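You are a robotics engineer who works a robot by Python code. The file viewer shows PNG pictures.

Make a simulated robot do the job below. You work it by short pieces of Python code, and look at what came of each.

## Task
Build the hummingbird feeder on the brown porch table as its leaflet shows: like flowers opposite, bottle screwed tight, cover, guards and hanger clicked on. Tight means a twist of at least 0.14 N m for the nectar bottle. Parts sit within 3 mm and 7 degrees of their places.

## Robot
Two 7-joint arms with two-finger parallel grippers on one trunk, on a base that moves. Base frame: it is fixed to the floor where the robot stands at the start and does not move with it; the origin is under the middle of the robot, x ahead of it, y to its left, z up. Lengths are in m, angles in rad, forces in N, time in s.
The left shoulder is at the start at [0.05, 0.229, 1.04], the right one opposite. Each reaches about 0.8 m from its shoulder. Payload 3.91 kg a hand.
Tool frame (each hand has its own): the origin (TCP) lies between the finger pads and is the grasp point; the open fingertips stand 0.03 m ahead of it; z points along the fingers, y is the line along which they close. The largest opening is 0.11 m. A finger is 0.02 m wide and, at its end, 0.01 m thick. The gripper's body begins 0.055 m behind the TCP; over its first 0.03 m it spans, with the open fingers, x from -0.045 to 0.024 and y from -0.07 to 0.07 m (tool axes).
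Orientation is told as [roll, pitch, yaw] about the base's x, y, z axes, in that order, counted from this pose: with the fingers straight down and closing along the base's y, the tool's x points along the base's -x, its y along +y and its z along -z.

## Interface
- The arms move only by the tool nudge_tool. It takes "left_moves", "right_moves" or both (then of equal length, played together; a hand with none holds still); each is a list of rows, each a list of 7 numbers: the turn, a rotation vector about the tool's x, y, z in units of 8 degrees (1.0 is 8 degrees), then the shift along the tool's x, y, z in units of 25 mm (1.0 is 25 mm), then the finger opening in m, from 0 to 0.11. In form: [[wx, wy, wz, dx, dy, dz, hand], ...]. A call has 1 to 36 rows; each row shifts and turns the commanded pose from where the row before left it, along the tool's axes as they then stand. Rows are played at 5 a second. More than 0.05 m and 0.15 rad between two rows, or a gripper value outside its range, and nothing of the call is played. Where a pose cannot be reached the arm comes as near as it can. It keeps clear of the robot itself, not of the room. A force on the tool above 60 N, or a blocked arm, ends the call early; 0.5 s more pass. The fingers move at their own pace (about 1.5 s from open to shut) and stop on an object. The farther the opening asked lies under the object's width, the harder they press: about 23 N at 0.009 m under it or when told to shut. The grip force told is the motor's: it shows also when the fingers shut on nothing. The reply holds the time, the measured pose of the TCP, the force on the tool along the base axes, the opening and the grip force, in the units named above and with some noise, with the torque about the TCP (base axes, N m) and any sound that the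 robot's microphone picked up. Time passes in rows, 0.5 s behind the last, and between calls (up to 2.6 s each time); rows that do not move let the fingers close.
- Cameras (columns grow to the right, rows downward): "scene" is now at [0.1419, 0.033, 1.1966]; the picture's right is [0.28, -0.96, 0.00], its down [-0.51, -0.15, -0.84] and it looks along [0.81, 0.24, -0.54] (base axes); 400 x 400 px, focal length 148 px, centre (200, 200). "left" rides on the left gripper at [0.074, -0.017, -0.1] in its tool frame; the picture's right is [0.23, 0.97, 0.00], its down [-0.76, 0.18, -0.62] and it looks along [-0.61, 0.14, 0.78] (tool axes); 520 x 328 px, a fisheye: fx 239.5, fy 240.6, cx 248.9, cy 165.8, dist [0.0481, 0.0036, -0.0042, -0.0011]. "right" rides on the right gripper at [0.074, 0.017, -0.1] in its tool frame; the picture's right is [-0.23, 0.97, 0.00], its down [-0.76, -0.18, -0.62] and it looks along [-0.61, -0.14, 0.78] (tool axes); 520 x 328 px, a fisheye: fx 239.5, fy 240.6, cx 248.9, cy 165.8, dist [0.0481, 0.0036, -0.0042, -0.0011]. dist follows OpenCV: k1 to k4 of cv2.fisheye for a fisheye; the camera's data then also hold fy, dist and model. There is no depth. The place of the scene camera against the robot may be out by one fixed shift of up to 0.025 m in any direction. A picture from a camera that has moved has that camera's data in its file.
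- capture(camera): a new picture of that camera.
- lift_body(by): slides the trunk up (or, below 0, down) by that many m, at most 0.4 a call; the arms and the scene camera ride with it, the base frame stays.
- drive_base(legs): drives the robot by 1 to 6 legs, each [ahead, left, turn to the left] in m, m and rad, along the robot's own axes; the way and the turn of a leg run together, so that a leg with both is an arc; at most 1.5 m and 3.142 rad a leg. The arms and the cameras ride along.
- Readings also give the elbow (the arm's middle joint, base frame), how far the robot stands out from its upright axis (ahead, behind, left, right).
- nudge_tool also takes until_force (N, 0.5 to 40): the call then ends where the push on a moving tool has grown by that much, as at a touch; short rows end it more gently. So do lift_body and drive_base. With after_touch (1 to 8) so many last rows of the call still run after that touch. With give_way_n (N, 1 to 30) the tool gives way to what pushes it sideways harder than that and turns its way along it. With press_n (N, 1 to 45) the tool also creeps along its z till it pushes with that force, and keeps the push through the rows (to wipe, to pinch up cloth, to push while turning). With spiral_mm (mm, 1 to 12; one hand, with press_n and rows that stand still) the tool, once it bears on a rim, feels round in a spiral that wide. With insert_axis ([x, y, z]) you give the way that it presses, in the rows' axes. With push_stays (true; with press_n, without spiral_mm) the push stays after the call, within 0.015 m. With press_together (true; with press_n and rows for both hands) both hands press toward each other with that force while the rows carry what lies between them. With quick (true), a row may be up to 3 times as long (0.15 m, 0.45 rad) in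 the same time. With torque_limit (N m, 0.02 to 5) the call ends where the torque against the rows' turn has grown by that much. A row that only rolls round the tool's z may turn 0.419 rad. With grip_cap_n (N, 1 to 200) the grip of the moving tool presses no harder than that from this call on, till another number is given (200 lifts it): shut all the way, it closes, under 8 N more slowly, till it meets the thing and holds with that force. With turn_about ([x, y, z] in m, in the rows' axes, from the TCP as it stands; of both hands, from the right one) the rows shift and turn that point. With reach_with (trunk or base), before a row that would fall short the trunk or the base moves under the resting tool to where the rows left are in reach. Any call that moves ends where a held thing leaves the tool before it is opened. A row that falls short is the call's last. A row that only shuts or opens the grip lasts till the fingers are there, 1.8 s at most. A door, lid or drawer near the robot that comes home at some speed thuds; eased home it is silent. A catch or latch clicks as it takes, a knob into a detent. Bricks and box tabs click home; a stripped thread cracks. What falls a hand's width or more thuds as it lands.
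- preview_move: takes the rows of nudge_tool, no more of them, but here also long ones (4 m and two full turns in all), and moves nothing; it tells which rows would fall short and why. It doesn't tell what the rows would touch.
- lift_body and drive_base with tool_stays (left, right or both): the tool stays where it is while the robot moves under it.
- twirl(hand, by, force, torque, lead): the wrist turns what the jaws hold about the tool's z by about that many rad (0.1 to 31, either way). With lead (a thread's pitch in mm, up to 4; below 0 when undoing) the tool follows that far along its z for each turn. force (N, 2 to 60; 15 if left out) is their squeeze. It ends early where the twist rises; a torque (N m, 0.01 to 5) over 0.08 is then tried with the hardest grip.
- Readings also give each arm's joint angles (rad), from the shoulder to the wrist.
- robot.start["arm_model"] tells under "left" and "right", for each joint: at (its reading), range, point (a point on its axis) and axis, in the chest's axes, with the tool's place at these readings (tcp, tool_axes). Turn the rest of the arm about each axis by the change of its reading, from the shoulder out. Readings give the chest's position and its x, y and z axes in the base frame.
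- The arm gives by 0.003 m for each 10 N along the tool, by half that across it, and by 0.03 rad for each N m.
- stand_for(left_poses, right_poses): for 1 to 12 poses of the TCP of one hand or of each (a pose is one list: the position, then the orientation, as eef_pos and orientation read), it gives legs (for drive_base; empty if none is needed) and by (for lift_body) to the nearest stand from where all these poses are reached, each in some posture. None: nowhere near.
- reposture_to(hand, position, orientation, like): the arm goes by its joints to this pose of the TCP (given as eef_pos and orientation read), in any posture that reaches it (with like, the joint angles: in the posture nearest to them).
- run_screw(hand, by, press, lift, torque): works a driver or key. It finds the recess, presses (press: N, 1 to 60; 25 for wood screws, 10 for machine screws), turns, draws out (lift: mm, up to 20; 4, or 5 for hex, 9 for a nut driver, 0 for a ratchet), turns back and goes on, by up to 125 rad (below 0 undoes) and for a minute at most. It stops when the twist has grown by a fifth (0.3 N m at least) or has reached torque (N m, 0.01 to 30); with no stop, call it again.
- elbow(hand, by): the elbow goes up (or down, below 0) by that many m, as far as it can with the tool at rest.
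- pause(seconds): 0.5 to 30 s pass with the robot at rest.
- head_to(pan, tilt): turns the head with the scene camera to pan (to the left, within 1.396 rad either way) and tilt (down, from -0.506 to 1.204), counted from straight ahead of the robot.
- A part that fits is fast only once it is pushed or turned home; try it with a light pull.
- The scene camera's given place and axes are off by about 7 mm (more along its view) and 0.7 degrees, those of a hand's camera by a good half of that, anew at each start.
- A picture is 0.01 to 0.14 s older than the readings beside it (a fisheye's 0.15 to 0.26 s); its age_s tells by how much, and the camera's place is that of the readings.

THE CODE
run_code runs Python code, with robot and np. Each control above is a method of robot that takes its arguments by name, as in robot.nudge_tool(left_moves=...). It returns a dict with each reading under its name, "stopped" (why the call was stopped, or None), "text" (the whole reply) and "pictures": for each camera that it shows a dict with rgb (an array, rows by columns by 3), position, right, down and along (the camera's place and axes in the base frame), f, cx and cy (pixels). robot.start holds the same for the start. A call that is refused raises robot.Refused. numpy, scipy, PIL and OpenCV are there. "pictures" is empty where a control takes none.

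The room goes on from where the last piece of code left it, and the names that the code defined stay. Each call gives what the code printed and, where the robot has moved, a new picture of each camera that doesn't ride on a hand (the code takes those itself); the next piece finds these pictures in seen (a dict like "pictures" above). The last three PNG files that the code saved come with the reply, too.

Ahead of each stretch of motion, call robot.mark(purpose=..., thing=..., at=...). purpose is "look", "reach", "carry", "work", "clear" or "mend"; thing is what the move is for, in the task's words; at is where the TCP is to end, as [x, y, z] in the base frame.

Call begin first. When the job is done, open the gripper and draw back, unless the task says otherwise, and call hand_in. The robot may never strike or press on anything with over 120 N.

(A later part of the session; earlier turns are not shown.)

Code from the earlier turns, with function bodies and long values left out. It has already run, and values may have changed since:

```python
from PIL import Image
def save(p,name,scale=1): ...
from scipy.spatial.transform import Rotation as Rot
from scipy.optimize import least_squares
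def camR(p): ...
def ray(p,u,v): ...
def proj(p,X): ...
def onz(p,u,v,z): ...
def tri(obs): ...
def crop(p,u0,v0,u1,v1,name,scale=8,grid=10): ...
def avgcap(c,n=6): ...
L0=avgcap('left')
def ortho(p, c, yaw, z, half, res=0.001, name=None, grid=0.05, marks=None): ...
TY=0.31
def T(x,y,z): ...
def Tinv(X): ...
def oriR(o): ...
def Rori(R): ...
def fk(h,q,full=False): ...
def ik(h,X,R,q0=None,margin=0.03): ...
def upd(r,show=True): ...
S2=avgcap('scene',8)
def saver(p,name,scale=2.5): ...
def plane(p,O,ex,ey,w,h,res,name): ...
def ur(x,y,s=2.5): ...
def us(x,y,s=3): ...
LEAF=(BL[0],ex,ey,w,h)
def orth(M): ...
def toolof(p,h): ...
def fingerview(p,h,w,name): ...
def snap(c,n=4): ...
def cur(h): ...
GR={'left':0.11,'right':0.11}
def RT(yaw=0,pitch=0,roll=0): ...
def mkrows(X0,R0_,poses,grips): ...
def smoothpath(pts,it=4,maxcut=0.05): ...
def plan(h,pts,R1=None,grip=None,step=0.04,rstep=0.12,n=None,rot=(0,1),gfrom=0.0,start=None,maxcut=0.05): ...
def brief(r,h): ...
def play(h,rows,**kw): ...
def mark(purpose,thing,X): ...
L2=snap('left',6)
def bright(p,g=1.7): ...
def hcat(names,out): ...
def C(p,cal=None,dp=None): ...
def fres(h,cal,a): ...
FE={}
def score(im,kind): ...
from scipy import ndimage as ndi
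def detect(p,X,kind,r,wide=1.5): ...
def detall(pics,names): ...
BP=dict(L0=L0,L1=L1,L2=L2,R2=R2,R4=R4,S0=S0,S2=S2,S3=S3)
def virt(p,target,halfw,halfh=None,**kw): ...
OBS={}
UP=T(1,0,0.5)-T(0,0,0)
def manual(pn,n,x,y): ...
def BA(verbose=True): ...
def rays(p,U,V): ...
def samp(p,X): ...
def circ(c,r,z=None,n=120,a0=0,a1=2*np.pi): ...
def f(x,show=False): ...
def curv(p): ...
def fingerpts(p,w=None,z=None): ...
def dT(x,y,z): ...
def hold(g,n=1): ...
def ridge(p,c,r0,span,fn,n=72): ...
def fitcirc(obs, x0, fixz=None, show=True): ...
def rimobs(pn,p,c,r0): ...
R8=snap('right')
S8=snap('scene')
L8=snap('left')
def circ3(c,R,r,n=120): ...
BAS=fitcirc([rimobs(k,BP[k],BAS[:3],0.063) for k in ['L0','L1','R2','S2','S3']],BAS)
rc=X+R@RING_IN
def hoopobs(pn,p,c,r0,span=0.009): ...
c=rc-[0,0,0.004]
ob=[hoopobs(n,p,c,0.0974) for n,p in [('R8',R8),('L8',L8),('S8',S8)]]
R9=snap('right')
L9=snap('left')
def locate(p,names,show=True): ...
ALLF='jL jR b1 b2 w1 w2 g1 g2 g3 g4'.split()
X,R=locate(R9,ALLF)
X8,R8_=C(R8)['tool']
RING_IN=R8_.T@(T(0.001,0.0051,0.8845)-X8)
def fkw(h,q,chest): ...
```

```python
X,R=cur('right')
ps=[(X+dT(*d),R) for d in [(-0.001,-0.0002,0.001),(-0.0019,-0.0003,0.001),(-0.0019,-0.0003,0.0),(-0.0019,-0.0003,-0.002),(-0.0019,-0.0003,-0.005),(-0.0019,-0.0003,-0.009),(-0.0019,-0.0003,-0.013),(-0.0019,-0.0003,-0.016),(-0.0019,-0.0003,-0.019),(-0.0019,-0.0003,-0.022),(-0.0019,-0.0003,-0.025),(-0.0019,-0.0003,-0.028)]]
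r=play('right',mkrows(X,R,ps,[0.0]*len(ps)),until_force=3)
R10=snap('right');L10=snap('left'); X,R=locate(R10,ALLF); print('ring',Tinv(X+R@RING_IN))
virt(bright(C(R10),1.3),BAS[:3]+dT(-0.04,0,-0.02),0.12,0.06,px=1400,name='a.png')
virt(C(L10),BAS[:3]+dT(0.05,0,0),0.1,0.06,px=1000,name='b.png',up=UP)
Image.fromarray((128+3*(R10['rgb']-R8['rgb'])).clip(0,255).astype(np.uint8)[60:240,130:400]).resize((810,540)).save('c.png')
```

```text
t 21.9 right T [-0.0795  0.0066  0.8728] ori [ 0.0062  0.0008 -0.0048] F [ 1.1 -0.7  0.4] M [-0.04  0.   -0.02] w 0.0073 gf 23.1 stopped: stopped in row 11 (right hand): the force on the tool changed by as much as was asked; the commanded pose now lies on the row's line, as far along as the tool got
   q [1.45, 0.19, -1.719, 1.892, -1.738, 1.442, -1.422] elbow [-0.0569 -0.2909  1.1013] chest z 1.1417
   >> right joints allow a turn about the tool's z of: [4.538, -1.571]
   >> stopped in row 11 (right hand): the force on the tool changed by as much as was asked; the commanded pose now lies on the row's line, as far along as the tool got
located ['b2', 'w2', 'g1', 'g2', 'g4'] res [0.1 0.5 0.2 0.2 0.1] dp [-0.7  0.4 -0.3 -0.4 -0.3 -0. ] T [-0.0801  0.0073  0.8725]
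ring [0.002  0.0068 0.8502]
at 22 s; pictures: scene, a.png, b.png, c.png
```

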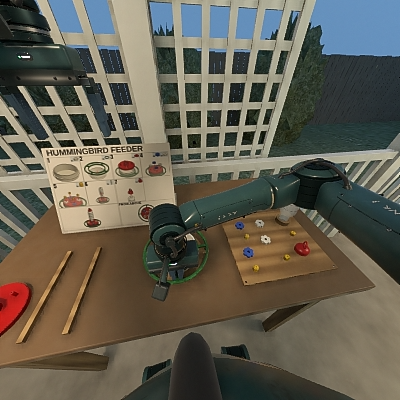

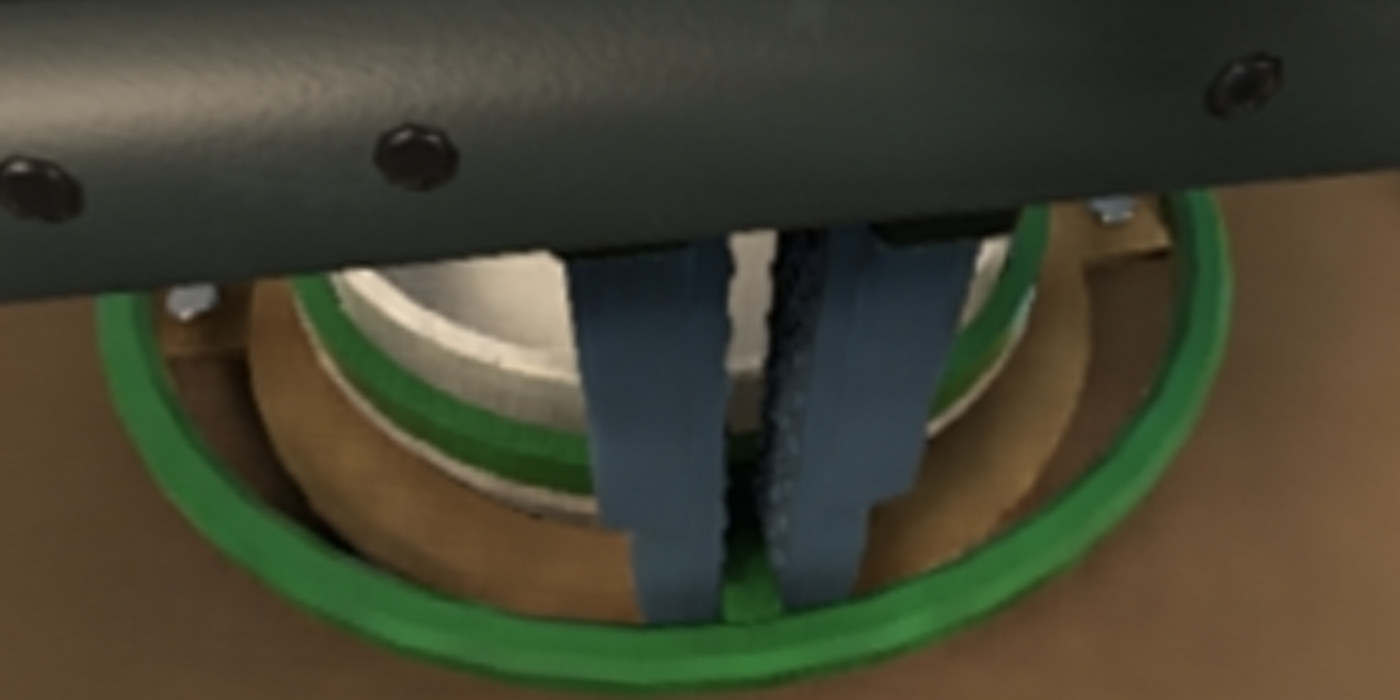

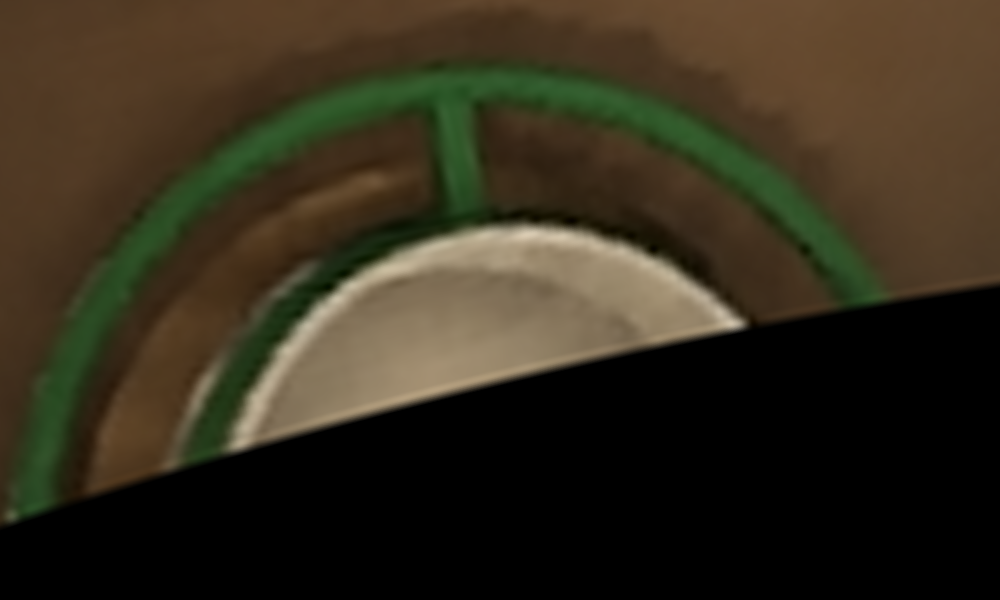

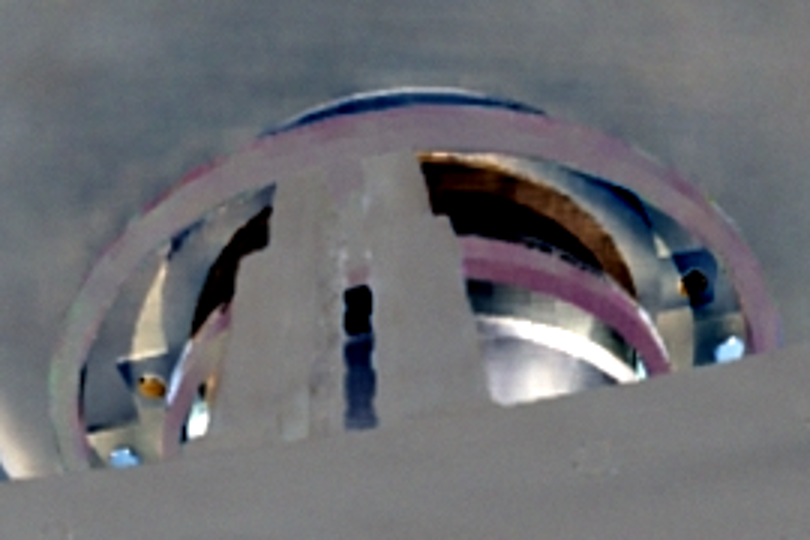

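```python
CMD={h:cur(h) for h in ['left','right']}
CMD['right']=(T(-0.0794,0.0068,0.8728),CMD['right'][1])
def compose(X,R,rows):
    for r in rows: X,R=X+R@(np.array(r[3:6])*0.025),R@Rot.from_rotvec(np.array(r[:3])*np.radians(8)).as_matrix()
    return X,R
def play(h,rows,**kw):
    r=robot.nudge_tool(**{h+'_moves':rows},**kw); upd(r,False); GR[h]=rows[-1][6]; brief(r,h)
    Xp,Rp=compose(*CMD[h],rows); Xm,Rm=cur(h)
    if 'spiral_mm' in kw or 'give_way_n' in kw or 'torque_limit' in kw or np.linalg.norm((Xm-Xp)[:2])>0.004: CMD[h]=(Xm,Rm)
    else:
        Xn=Xp+0.3*(Xm-Xp)
        if r['stopped'] or 'press_n' in kw: Xn[2]=Xm[2]
        CMD[h]=(Xn,orth(0.6*Rp+0.4*Rm))
    print('   meas-pred mm',((Tinv(Xm)-Tinv(Xp))*1000).round(1)); return r
def go(h,pts,R1=None,kw={},**k): 
    rows=plan(h,pts,R1,start=CMD[h],**k); return rows
mark('clear','perch ring',T(-0.038,-0.223,0.925))
rows=hold(0.014,1); GR['right']=0.014
rows+=go('right',[CMD['right'][0]+[0,0,0.07],T(-0.038,-0.223,0.925)],RT(),grip=0.046,gfrom=0.2,rot=(0.15,1),maxcut=0.035)
print(robot.preview_move(right_moves=rows)['text'])
play('right',rows)
R11=snap('right');S11=snap('scene'); locate(R11,ALLF)
saver(R11,'a.png')
for i,p in enumerate([S11,R11]): virt(C(p),BAS[:3],0.12,px=700,name='t%d.png'%i,overlay=[circ(BAS[:3],0.0974,z=0.846,n=40)])
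hcat(['t0.png','t1.png'],'b.png')
for i,p in enumerate([L0,L2,S2]): ortho(bright(C(p),1.3),T(-0.075,0.455,0),TY,0.832,0.09,0.00036,'t%d.png'%i,grid=0.02)
hcat(['t0.png','t1.png','t2.png'],'c.png')
```

```text
every row is in reach
t 24.7 right T [-0.0372 -0.2199  0.9242] ori [ 0.0024 -0.0001 -0.0022] F [0.1 0.6 0.1] M [ 0.05 -0.02  0.03] w 0.0461 gf 0.0 stopped: None
   q [1.527, 0.953, -1.623, 2.143, -1.639, 1.51, -1.951] elbow [-0.1679 -0.4915  1.1336] chest z 1.1417
   >> right joints allow a turn about the tool's z of: [4.887, -1.047]
   meas-pred mm [ 0.8  3.1 -0.8]
located ['b1', 'g3', 'g4'] res [0.1 0.1 0.1] dp [-1.9  1.4 -0.9  0.5  0.5  0.2] T [-0.0386 -0.218   0.9233]
at 25 s; pictures: scene, a.png, b.png, c.png
```

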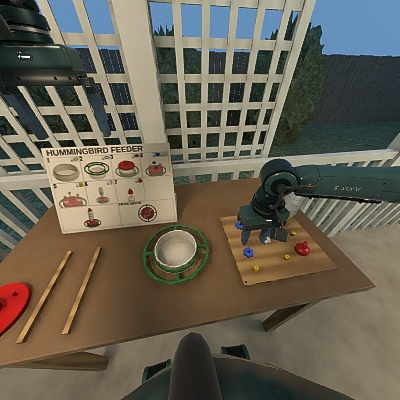

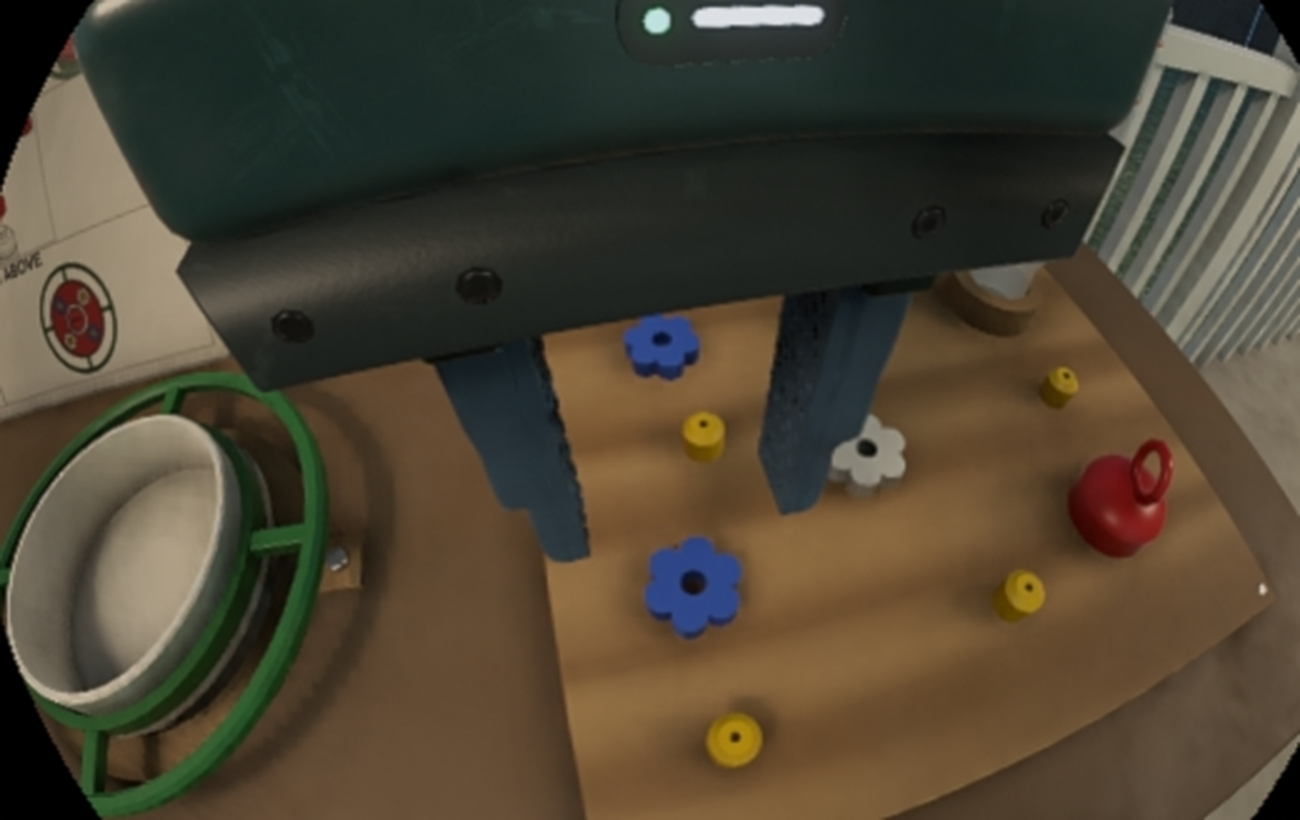

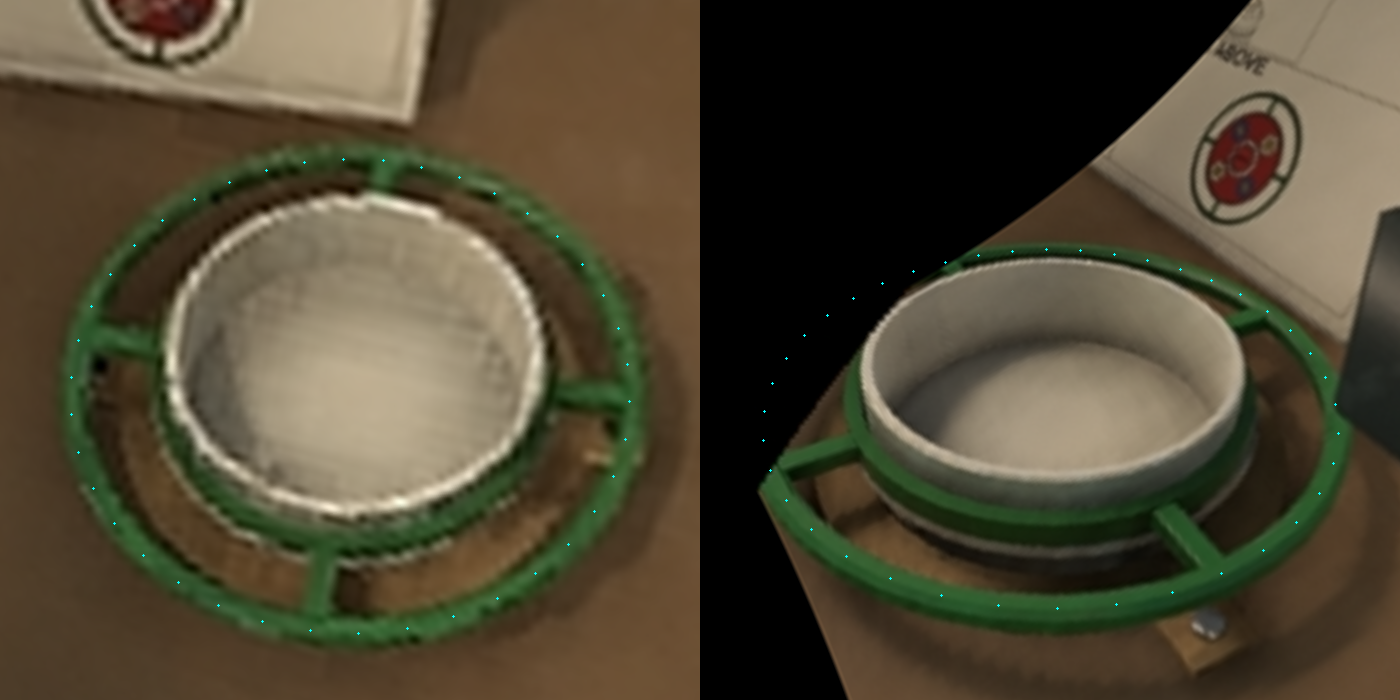

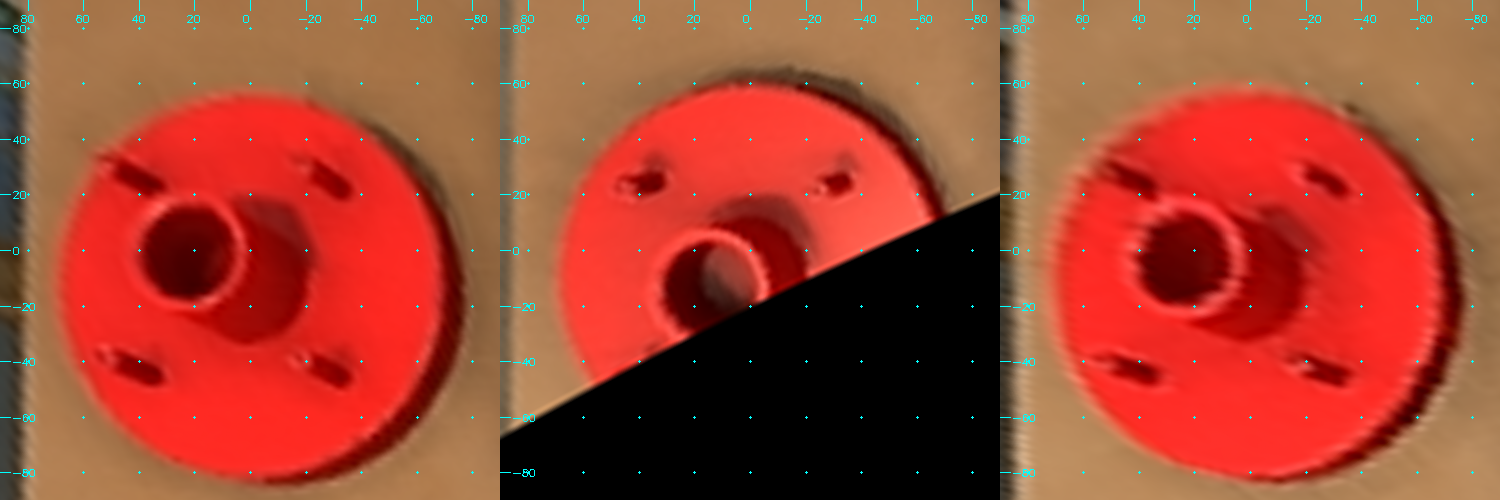

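```python
def plan(h,pts,R1=None,grip=None,step=0.04,rstep=0.12,n=None,rot=(0,1),gfrom=0.0,start=None,maxcut=0.05,settle=1):
    X0,R0_=start or CMD[h]; R1=R0_ if R1 is None else R1
    P_=smoothpath([X0]+list(pts),maxcut=maxcut); s=np.r_[0,np.cumsum(np.linalg.norm(np.diff(P_,axis=0),axis=1))]
    rv=Rot.from_matrix(R0_.T@R1).as_rotvec()
    if n is None: n=int(max(3,np.ceil(1.45*s[-1]/step),np.ceil(1.45*np.linalg.norm(rv)/rstep/(rot[1]-rot[0]))))
    tt=np.linspace(0,1,401); v=np.minimum(np.sin(np.clip(tt/0.22,0,1)*np.pi/2),np.sin(np.clip((1-tt)/0.45,0,1)*np.pi/2)**2); cu=np.cumsum(v); cu/=cu[-1]
    u=np.interp(np.arange(1,n+1)/n,tt,cu)
    poses=[(np.array([np.interp(k*s[-1],s,P_[:,j]) for j in range(3)]),R0_@Rot.from_rotvec(rv*np.clip((k-rot[0])/(rot[1]-rot[0]),0,1)).as_matrix()) for k in u]
    g=GR[h] if grip is None else grip
    return mkrows(X0,R0_,poses,[g if k>=gfrom else GR[h] for k in u])+hold(g,settle)
CMD['right']=(T(-0.038,-0.223,0.925),RT())
rows=plan('left',[T(-0.08,0.445,1.0),T(-0.085,0.455,0.915)],RT(),grip=0.056)
pv=robot.preview_move(left_moves=rows);print(pv['text'])
if 'every row is in reach' in pv['text']:
    mark('reach','cover',T(-0.085,0.455,0.862))
    play('left',rows)
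    L12=snap('left');R12=snap('right');S12=snap('scene'); print(Tinv(R12['tool'][0])); locate(R12,ALLF)
    saver(L12,'a.png')
    ortho(bright(C(L12),1.2),T(-0.085,0.455,0),TY,0.829,0.085,0.0002,'b.png',grid=0.01)
```

```text
every row is in reach
t 28.4 left T [-0.0853  0.4565  0.916 ] ori [-0.002  -0.0021  0.0027] F [-0.4  0.4  0. ] M [-0.02 -0.02 -0.03] w 0.056 gf 0.0 stopped: None
   q [1.768, 1.7, -1.869, 1.963, -1.634, 1.484, -2.864] elbow [-0.3801  0.5158  1.1328] chest z 1.1419
   >> left joints allow a turn about the tool's z of: [0.0, -5.76]
   meas-pred mm [-0.3  1.5  1. ]
[-0.0373 -0.2197  0.9243]
located ['b1', 'b2', 'g1', 'g2', 'g3', 'g4'] res [0.1 0.1 0.3 0.2 0.1 0. ] dp [-0.3 -1.8 -0.2 -0.4  0.2  1.5] T [-0.0381 -0.2213  0.9242]
at 28 s; pictures: scene, a.png, b.png
```

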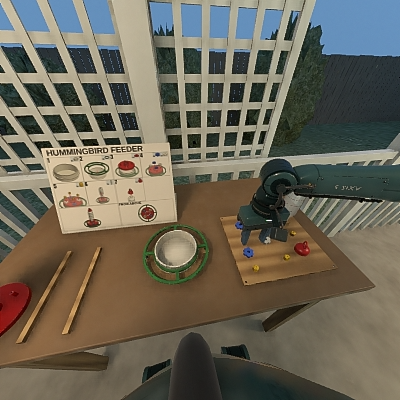

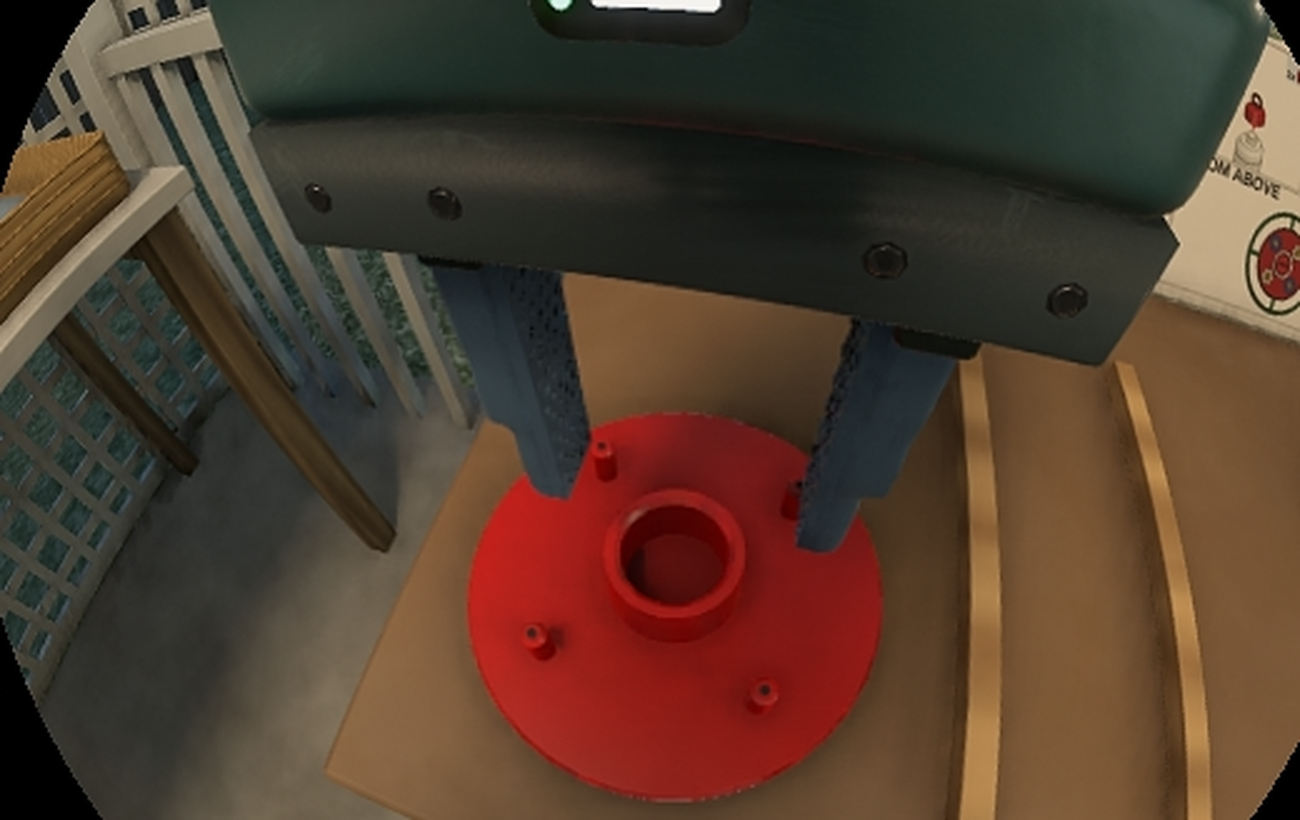

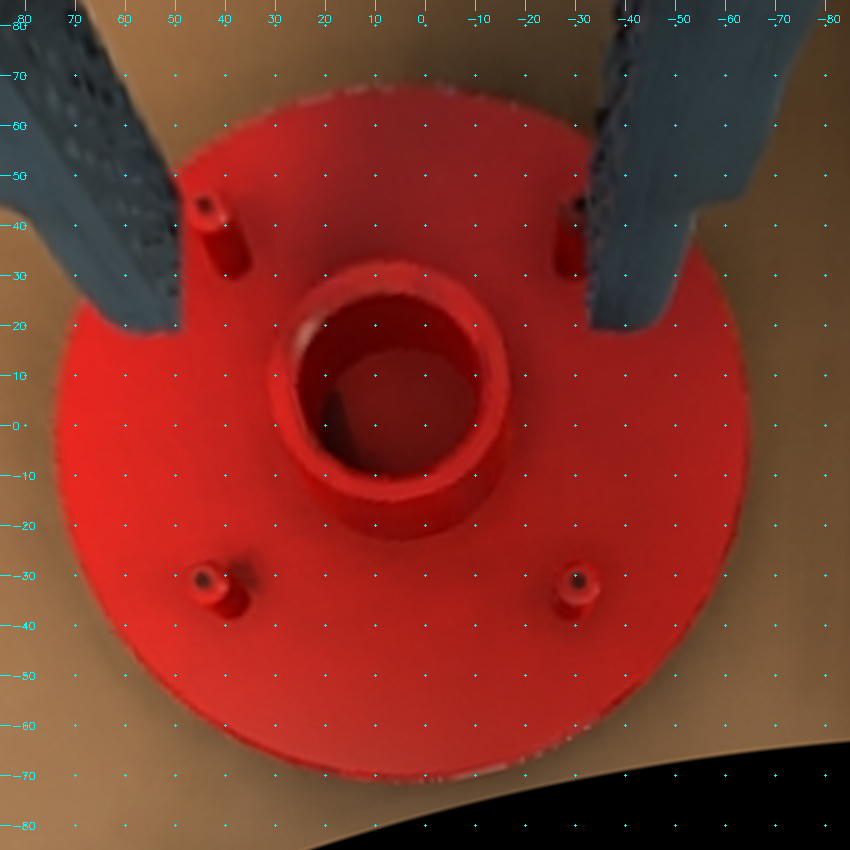

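```python
X,R=C(L12)['tool']
d=T(-0.0865,0.4597,0.8625)-X
X0=CMD['left'][0]
r=play('left',plan('left',[X0+d*[1,1,0.5],X0+d],RT(),step=0.018))
L13=snap('left')
ortho(bright(C(L13),1.2),T(-0.085,0.455,0),TY,0.829,0.085,0.0002,'b.png',grid=0.01)
def redobs(pn,p,c,r0,span=0.005,n=120):
    q,Xs,im=ridge(p,c,r0,span,lambda im:im,n=n); g=im[...,1]/(im[...,0]+5); pts=[]
    for i in range(len(g)):
        if g[i,:8].mean()>0.3 or g[i,-8:].mean()<0.55 or im[i,-1,2]>im[i,-1,0]*0.95: continue
        th=(g[i,:8].mean()+g[i,-8:].mean())/2; k=np.nonzero(g[i]<th)[0][-1]; pts.append(Xs[i,k])
    return pn,q['position'],np.array(pts)
c=T(-0.0865,0.4597,0.829)
ob=[redobs(n,p,c,0.0695) for n,p in [('L12',L12),('L13',L13)]]
x=fitcirc(ob,np.r_[c,0.0695])
```

```text
t 29.9 left T [-0.0871  0.4591  0.8623] ori [-0.0011 -0.001   0.0036] F [-0.3  0.9  3.3] M [0.   0.04 0.05] w 0.0556 gf 0.0 stopped: None
   q [1.662, 1.667, -1.953, 1.922, -1.682, 1.299, -2.861] elbow [-0.3705  0.5202  1.1344] chest z 1.1419
   >> left joints allow a turn about the tool's z of: [0.0, -5.76]
   meas-pred mm [-0.8  0.4  0.4]
   L12 102 mad 0.0002 [-0.0862  0.4597  0.828 ] 0.0701
   L13 97 mad 0.0003 [-0.0868  0.4602  0.828 ] 0.0702
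fit [-0.0865  0.4599  0.828 ] 0.0701
at 30 s; pictures: scene, b.png
```

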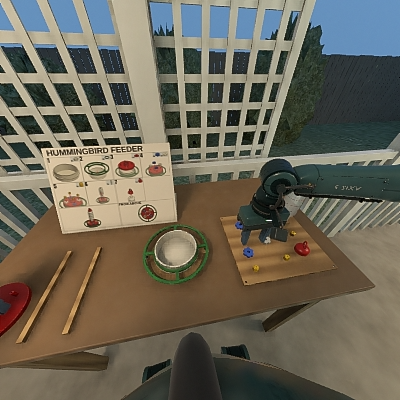

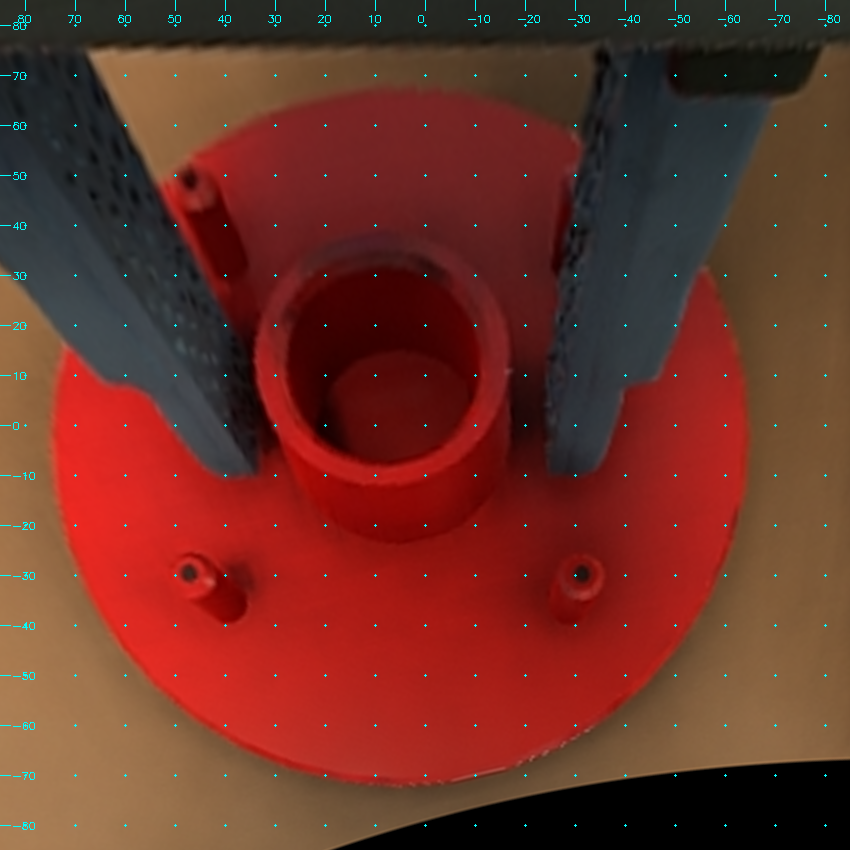

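```python
X,R=CMD['left']
r=play('left',mkrows(X,R,[(X+dT(0.0003,0.0006,0.0012),R)],[0.03])+hold(0.028,3))
L14=snap('left')
ortho(bright(C(L14),1.2),T(-0.085,0.455,0),TY,0.828,0.085,0.0002,'b.png',grid=0.01)
x=fitcirc([redobs('L14',L14,c,0.0695)],np.r_[c,0.0695],fixz=0.828)
XG,RG=C(L14)['tool']; COV_IN=RG.T@(x[:3]-XG); print(COV_IN)
plane(C(L13),LEAF[0]+LEAF[1]*0.2,LEAF[1],LEAF[2],0.23,0.2,0.00025,'a.png')
```

```text
t 31.0 left T [-0.085   0.4598  0.8624] ori [-0.0005 -0.0014  0.0027] F [ 0.4 -0.2  0.2] M [-0.01 -0.03  0.02] w 0.0433 gf 23.2 stopped: None
   q [1.662, 1.667, -1.95, 1.92, -1.681, 1.302, -2.862] elbow [-0.3705  0.5202  1.1344] chest z 1.1419
   >> left_mean force: [-0.26, -0.43, 0.48]
   >> right_mean force: [0.23, 0.17, 0.12]
   >> left joints allow a turn about the tool's z of: [0.0, -5.76]
   meas-pred mm [ 1.2  0.5 -0.8]
   L14 97 mad 0.0002 [-0.0852  0.4601  0.828 ] 0.0703
fit [-0.0852  0.4601  0.828 ] 0.0703
[0.0002 0.0003 0.0344]
at 31 s; pictures: scene, b.png, a.png
```

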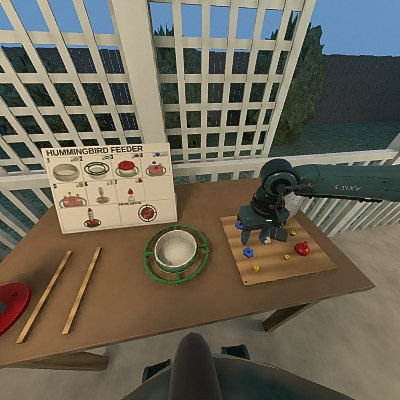

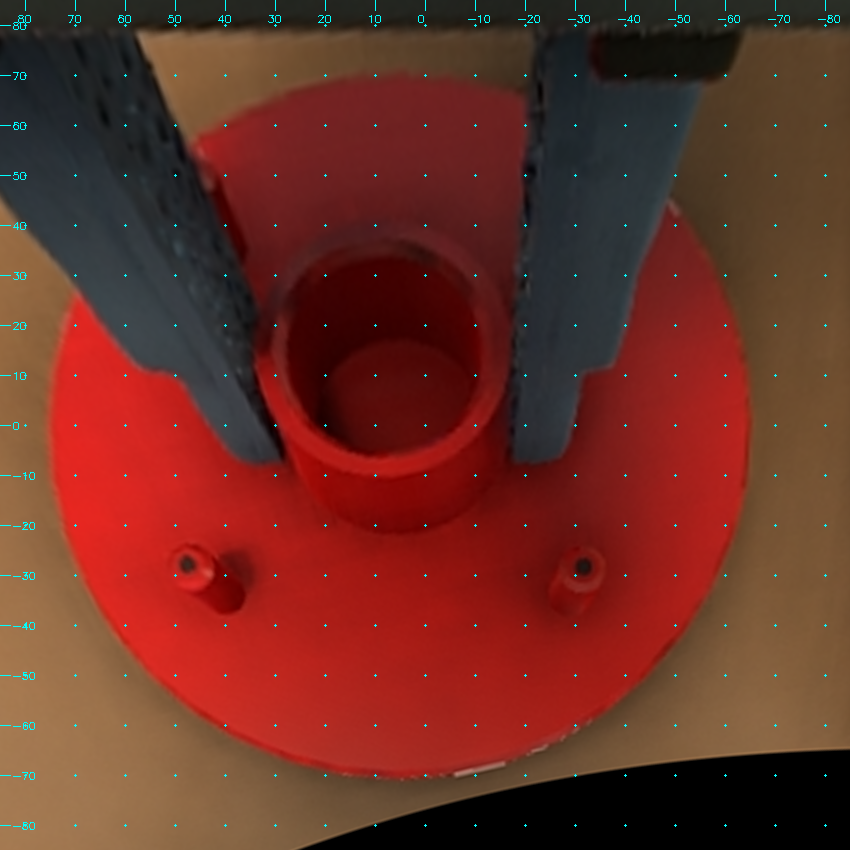

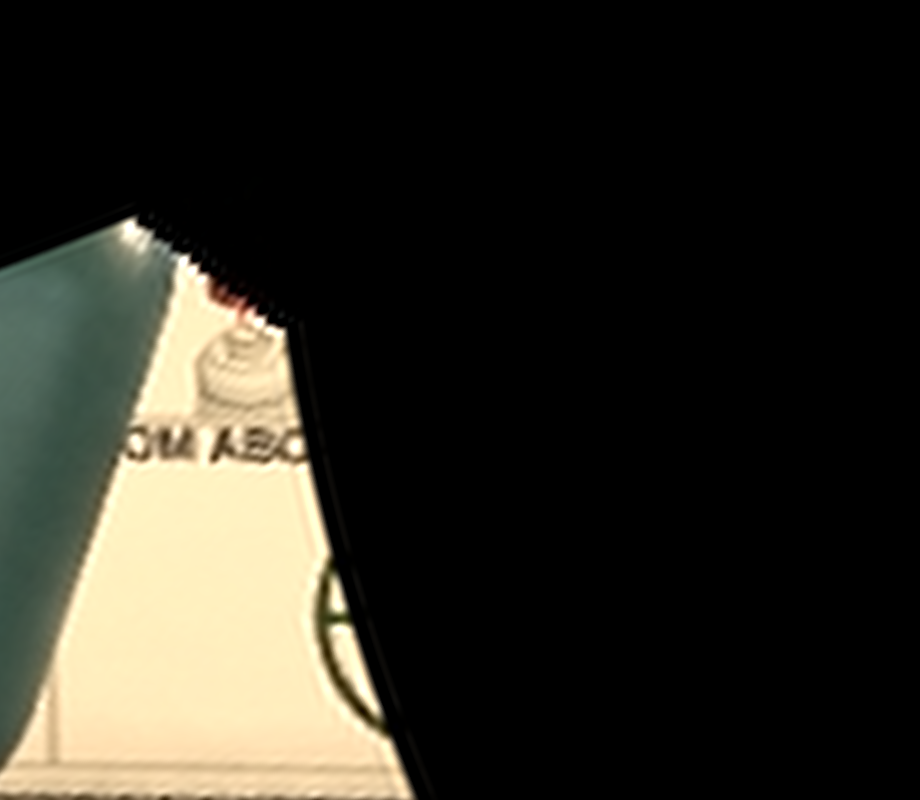

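```python
X,R=CMD['left']
goal=np.r_[BAS[:2],0.913]-(RG@COV_IN)*[1,1,0]
rows=plan('left',[X+[0,0,0.085],goal+dT(-0.003,0.01,0.04),goal],step=0.04,maxcut=0.06,settle=2)
pv=robot.preview_move(left_moves=rows);print(len(rows),pv['text'])
if 'every row is in reach' in pv['text']:
    mark('carry','cover',goal-[0,0,0.018])
    play('left',rows)
    L15=snap('left');R15=snap('right');S15=snap('scene'); locate(R15,ALLF); X,R=locate(L15,ALLF); print('cover',Tinv(X+R@COV_IN))
    saver(L15,'a.png')
    for i,p in enumerate([S15,R15]): virt(C(p),BAS[:3],0.11,px=700,name='t%d.png'%i,overlay=[circ(X+R@COV_IN,0.0702,n=60)])
    hcat(['t0.png','t1.png'],'b.png')
```

```text
22 every row is in reach
t 33.0 left T [-0.0536  0.2915  0.9486] ori [ 0.0021 -0.0015  0.0026] F [-0.2 -0.2  0.1] M [-0.    0.02  0.03] w 0.0275 gf 0.0 stopped: stopped in row 8 (left hand): the held thing left the tool; the commanded pose is now the measured one
   q [1.89, 1.314, -1.934, 2.18, -1.538, 1.482, -2.283] elbow [-0.2648  0.5026  1.1664] chest z 1.1391
   >> left joints allow a turn about the tool's z of: [0.698, -5.236]
   >> heard: thud
   >> stopped in row 8 (left hand): the held thing left the tool; the commanded pose is now the measured one
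   meas-pred mm [-56.3 285.4  35.6]
located ['b1', 'b2', 'g1', 'g2', 'g3', 'g4'] res [0.1 0.1 0.2 0.1 0.2 0.1] dp [-0.3 -1.8 -0.5 -0.6  0.2  1.2] T [-0.0384 -0.2211  0.9238]
no features
cover [-0.0536  0.2917  0.9142]
at 33 s; pictures: scene, a.png, b.png
```

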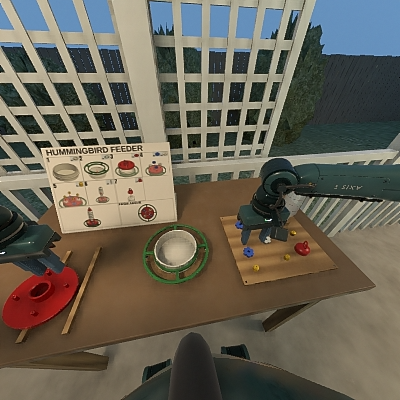

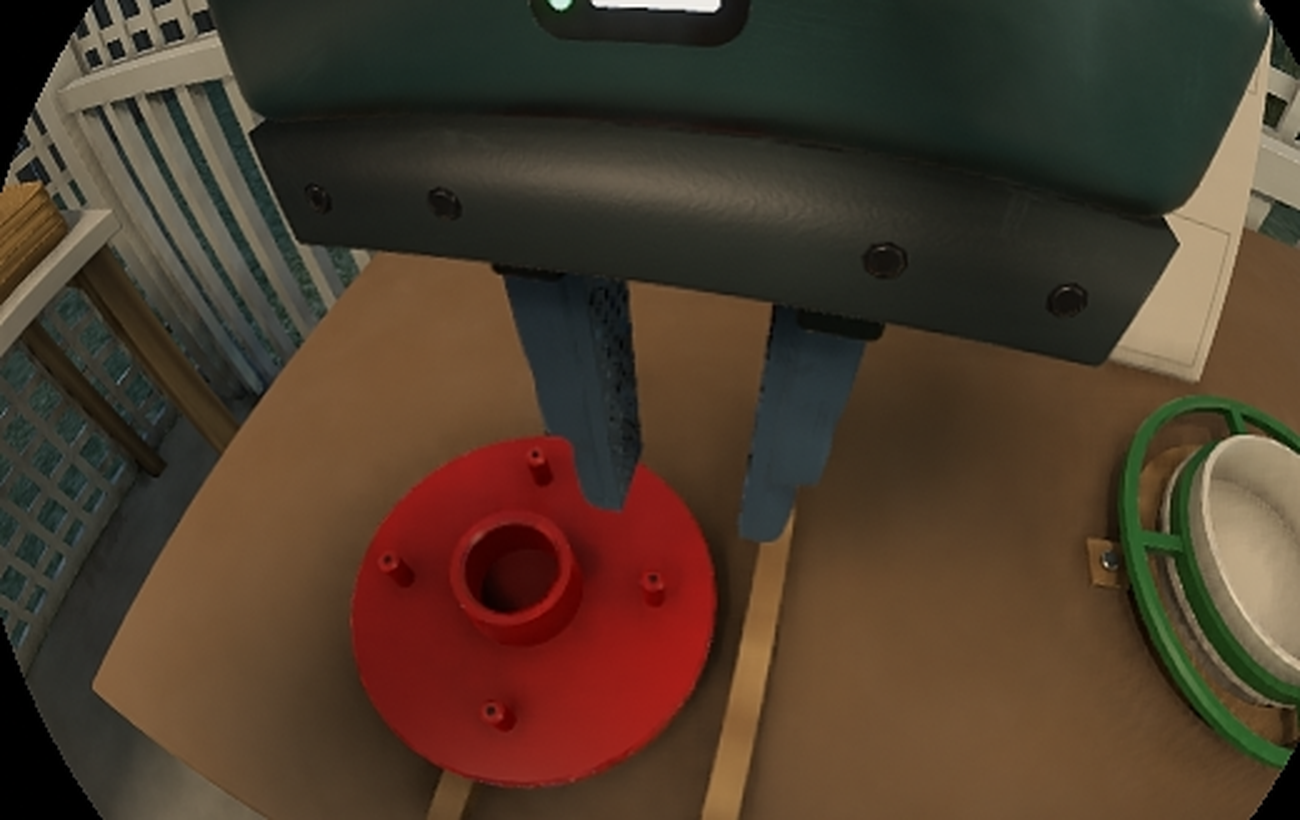

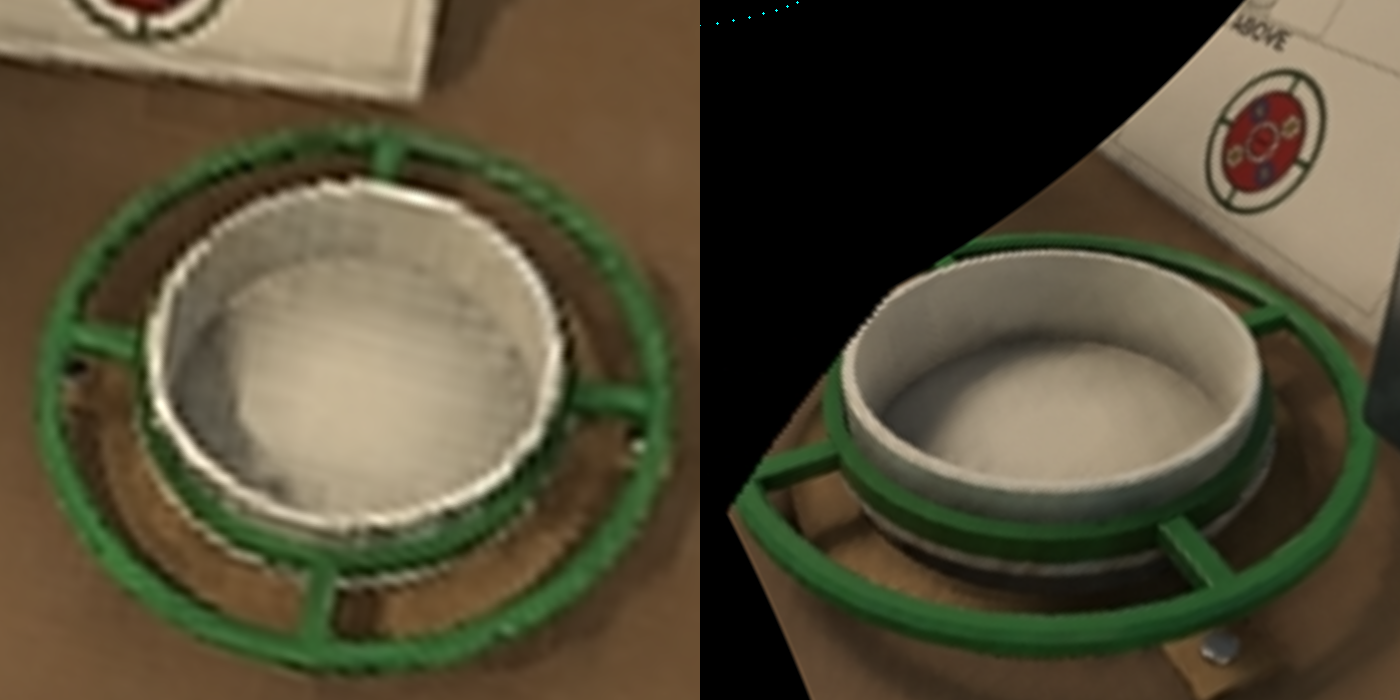

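```python
def darkspot(p,u,v,r=2.5):
    q=C(p); Xp=q['position']+ray(q,u,v)*0.2; vv=virt(q,Xp,0.2*r/q['f'],px=60,up=UP); g=ndi.gaussian_filter(vv['rgb'][...,0].astype(float)-2*vv['rgb'][...,1],4)
    yy,xx=np.mgrid[:60,:60]; g[np.hypot(xx-30,yy-30)>18]=1e3; y,x=np.unravel_index(g.argmin(),g.shape); return proj(q,vv['position']+ray(vv,x,y))
pg=[darkspot(L15,*ur(*xy)) for xy in [(535,458),(388,560),(491,711),(653,581)]]
print(pg)
def covpose(x):
    Rm=Rot.from_euler('z',TY).as_matrix()@Rot.from_euler('xy',x[3:5]).as_matrix()@Rot.from_euler('z',x[5]).as_matrix(); return T(*x[:3]),Rm
PEGS=np.array([[1,1,0],[-1,1,0],[-1,-1,0],[1,-1,0]])*0.03394+[0,0,0.019]
def fcov(x,ob=()):
    c,Rm=covpose(x); out=[(proj(C(L15),c+PEGS@Rm.T)-pg).ravel()/0.2]
    for pn,o,P_ in ob:
        d=P_-o; Y=o+d*(((c-o)@Rm[:,2])/(d@Rm[:,2]))[:,None]; out.append((np.linalg.norm(Y-c,axis=1)-0.0702)/0.001)
    return np.concatenate(out)
s=least_squares(fcov,[-0.06,0.35,0.84,0,0,-0.5],x_scale=.001); print(s.x,s.fun.round(1))
c,Rm=covpose(s.x)
ob=[redobs('L15',L15,c,0.0702,span=0.008)]
s=least_squares(lambda x:fcov(x,ob),s.x,x_scale=.001,loss='soft_l1'); print(s.x,s.fun[:8].round(1),s.fun[8:].std()); CV=s.x
c,Rm=covpose(s.x)
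ov=[circ3(c,Rm,0.0702,60),circ3(c+Rm[:,2]*0.024,Rm,0.021,30),c+PEGS@Rm.T]
for i,p in enumerate([S15,L15]): virt(bright(C(p),1.3),c,0.095,px=750,name='t%d.png'%i,overlay=ov)
hcat(['t0.png','t1.png'],'b.png')
```

```text
[array([303.9685, 143.5113]), array([364.1672, 103.4065]), array([323.1468,  43.0412]), array([258.3029,  95.9836])]
[-0.0659  0.3487  0.84   -0.0057  0.0543 -0.5811] [ 3.   0.7 -1.3 -0.8  1.2  1.8 -2.8 -1.7]
[-0.0651  0.3486  0.8414  0.0023  0.0073 -0.5858] [ 4.3 10.9  0.3  2.5 -0.2 -0.7 -3.8 -0.6] 0.30060013623119164
at 33 s; pictures: b.png
```

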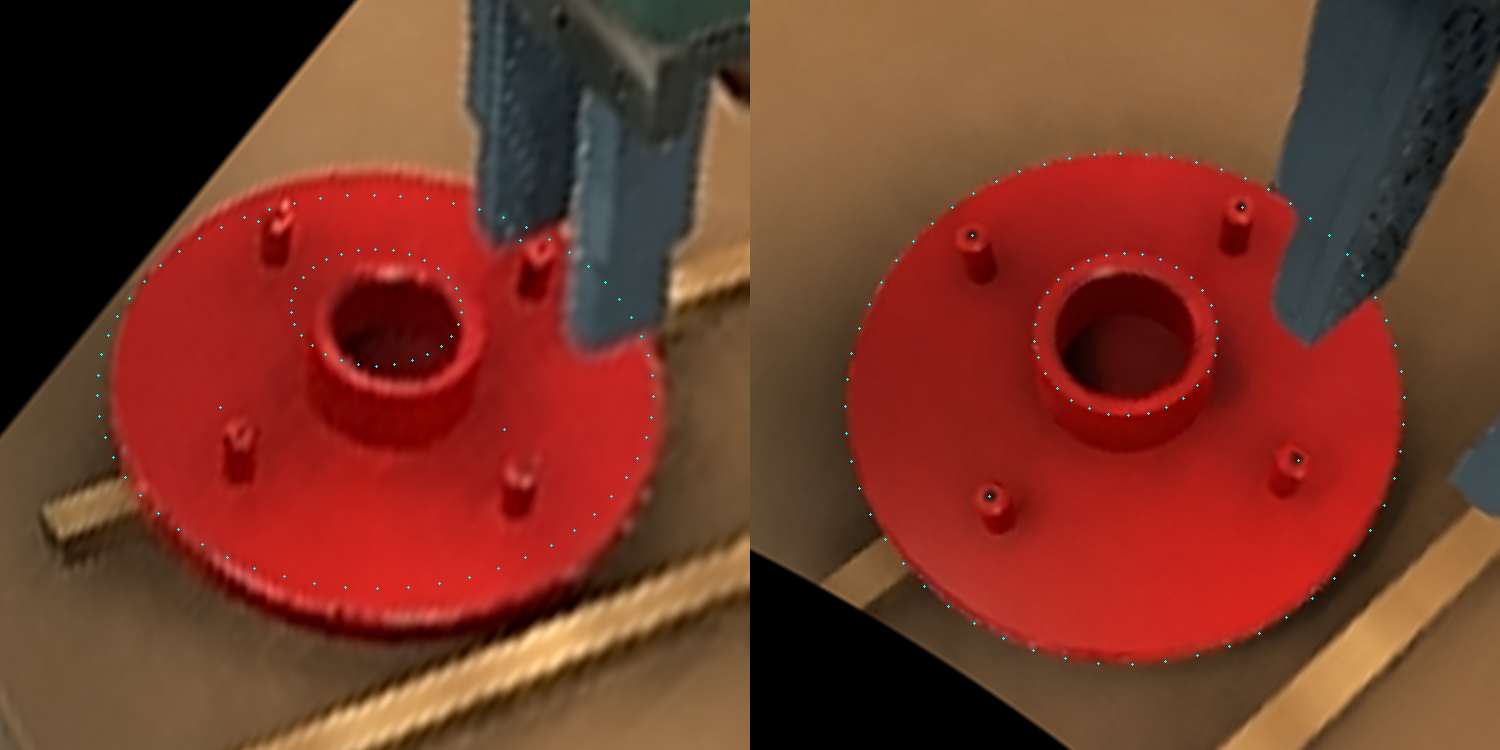

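```python
mark('mend','cover',T(-0.065,0.348,0.875))
upd(robot.pause(seconds=0.7),False); CMD['left']=cur('left')
L15=snap('left');S15=snap('scene',6);R15=snap('right')
for i,p in enumerate([S15,L15]): globals()['V%d'%i]=virt(bright(C(p),1.3),c,0.095,px=750,name='t%d.png'%i)
hcat(['t0.png','t1.png'],'b.png'); print(Tinv(CMD['left'][0]))
```

```text
[-0.0537  0.2915  0.9484]
at 35 s; pictures: scene, b.png
```

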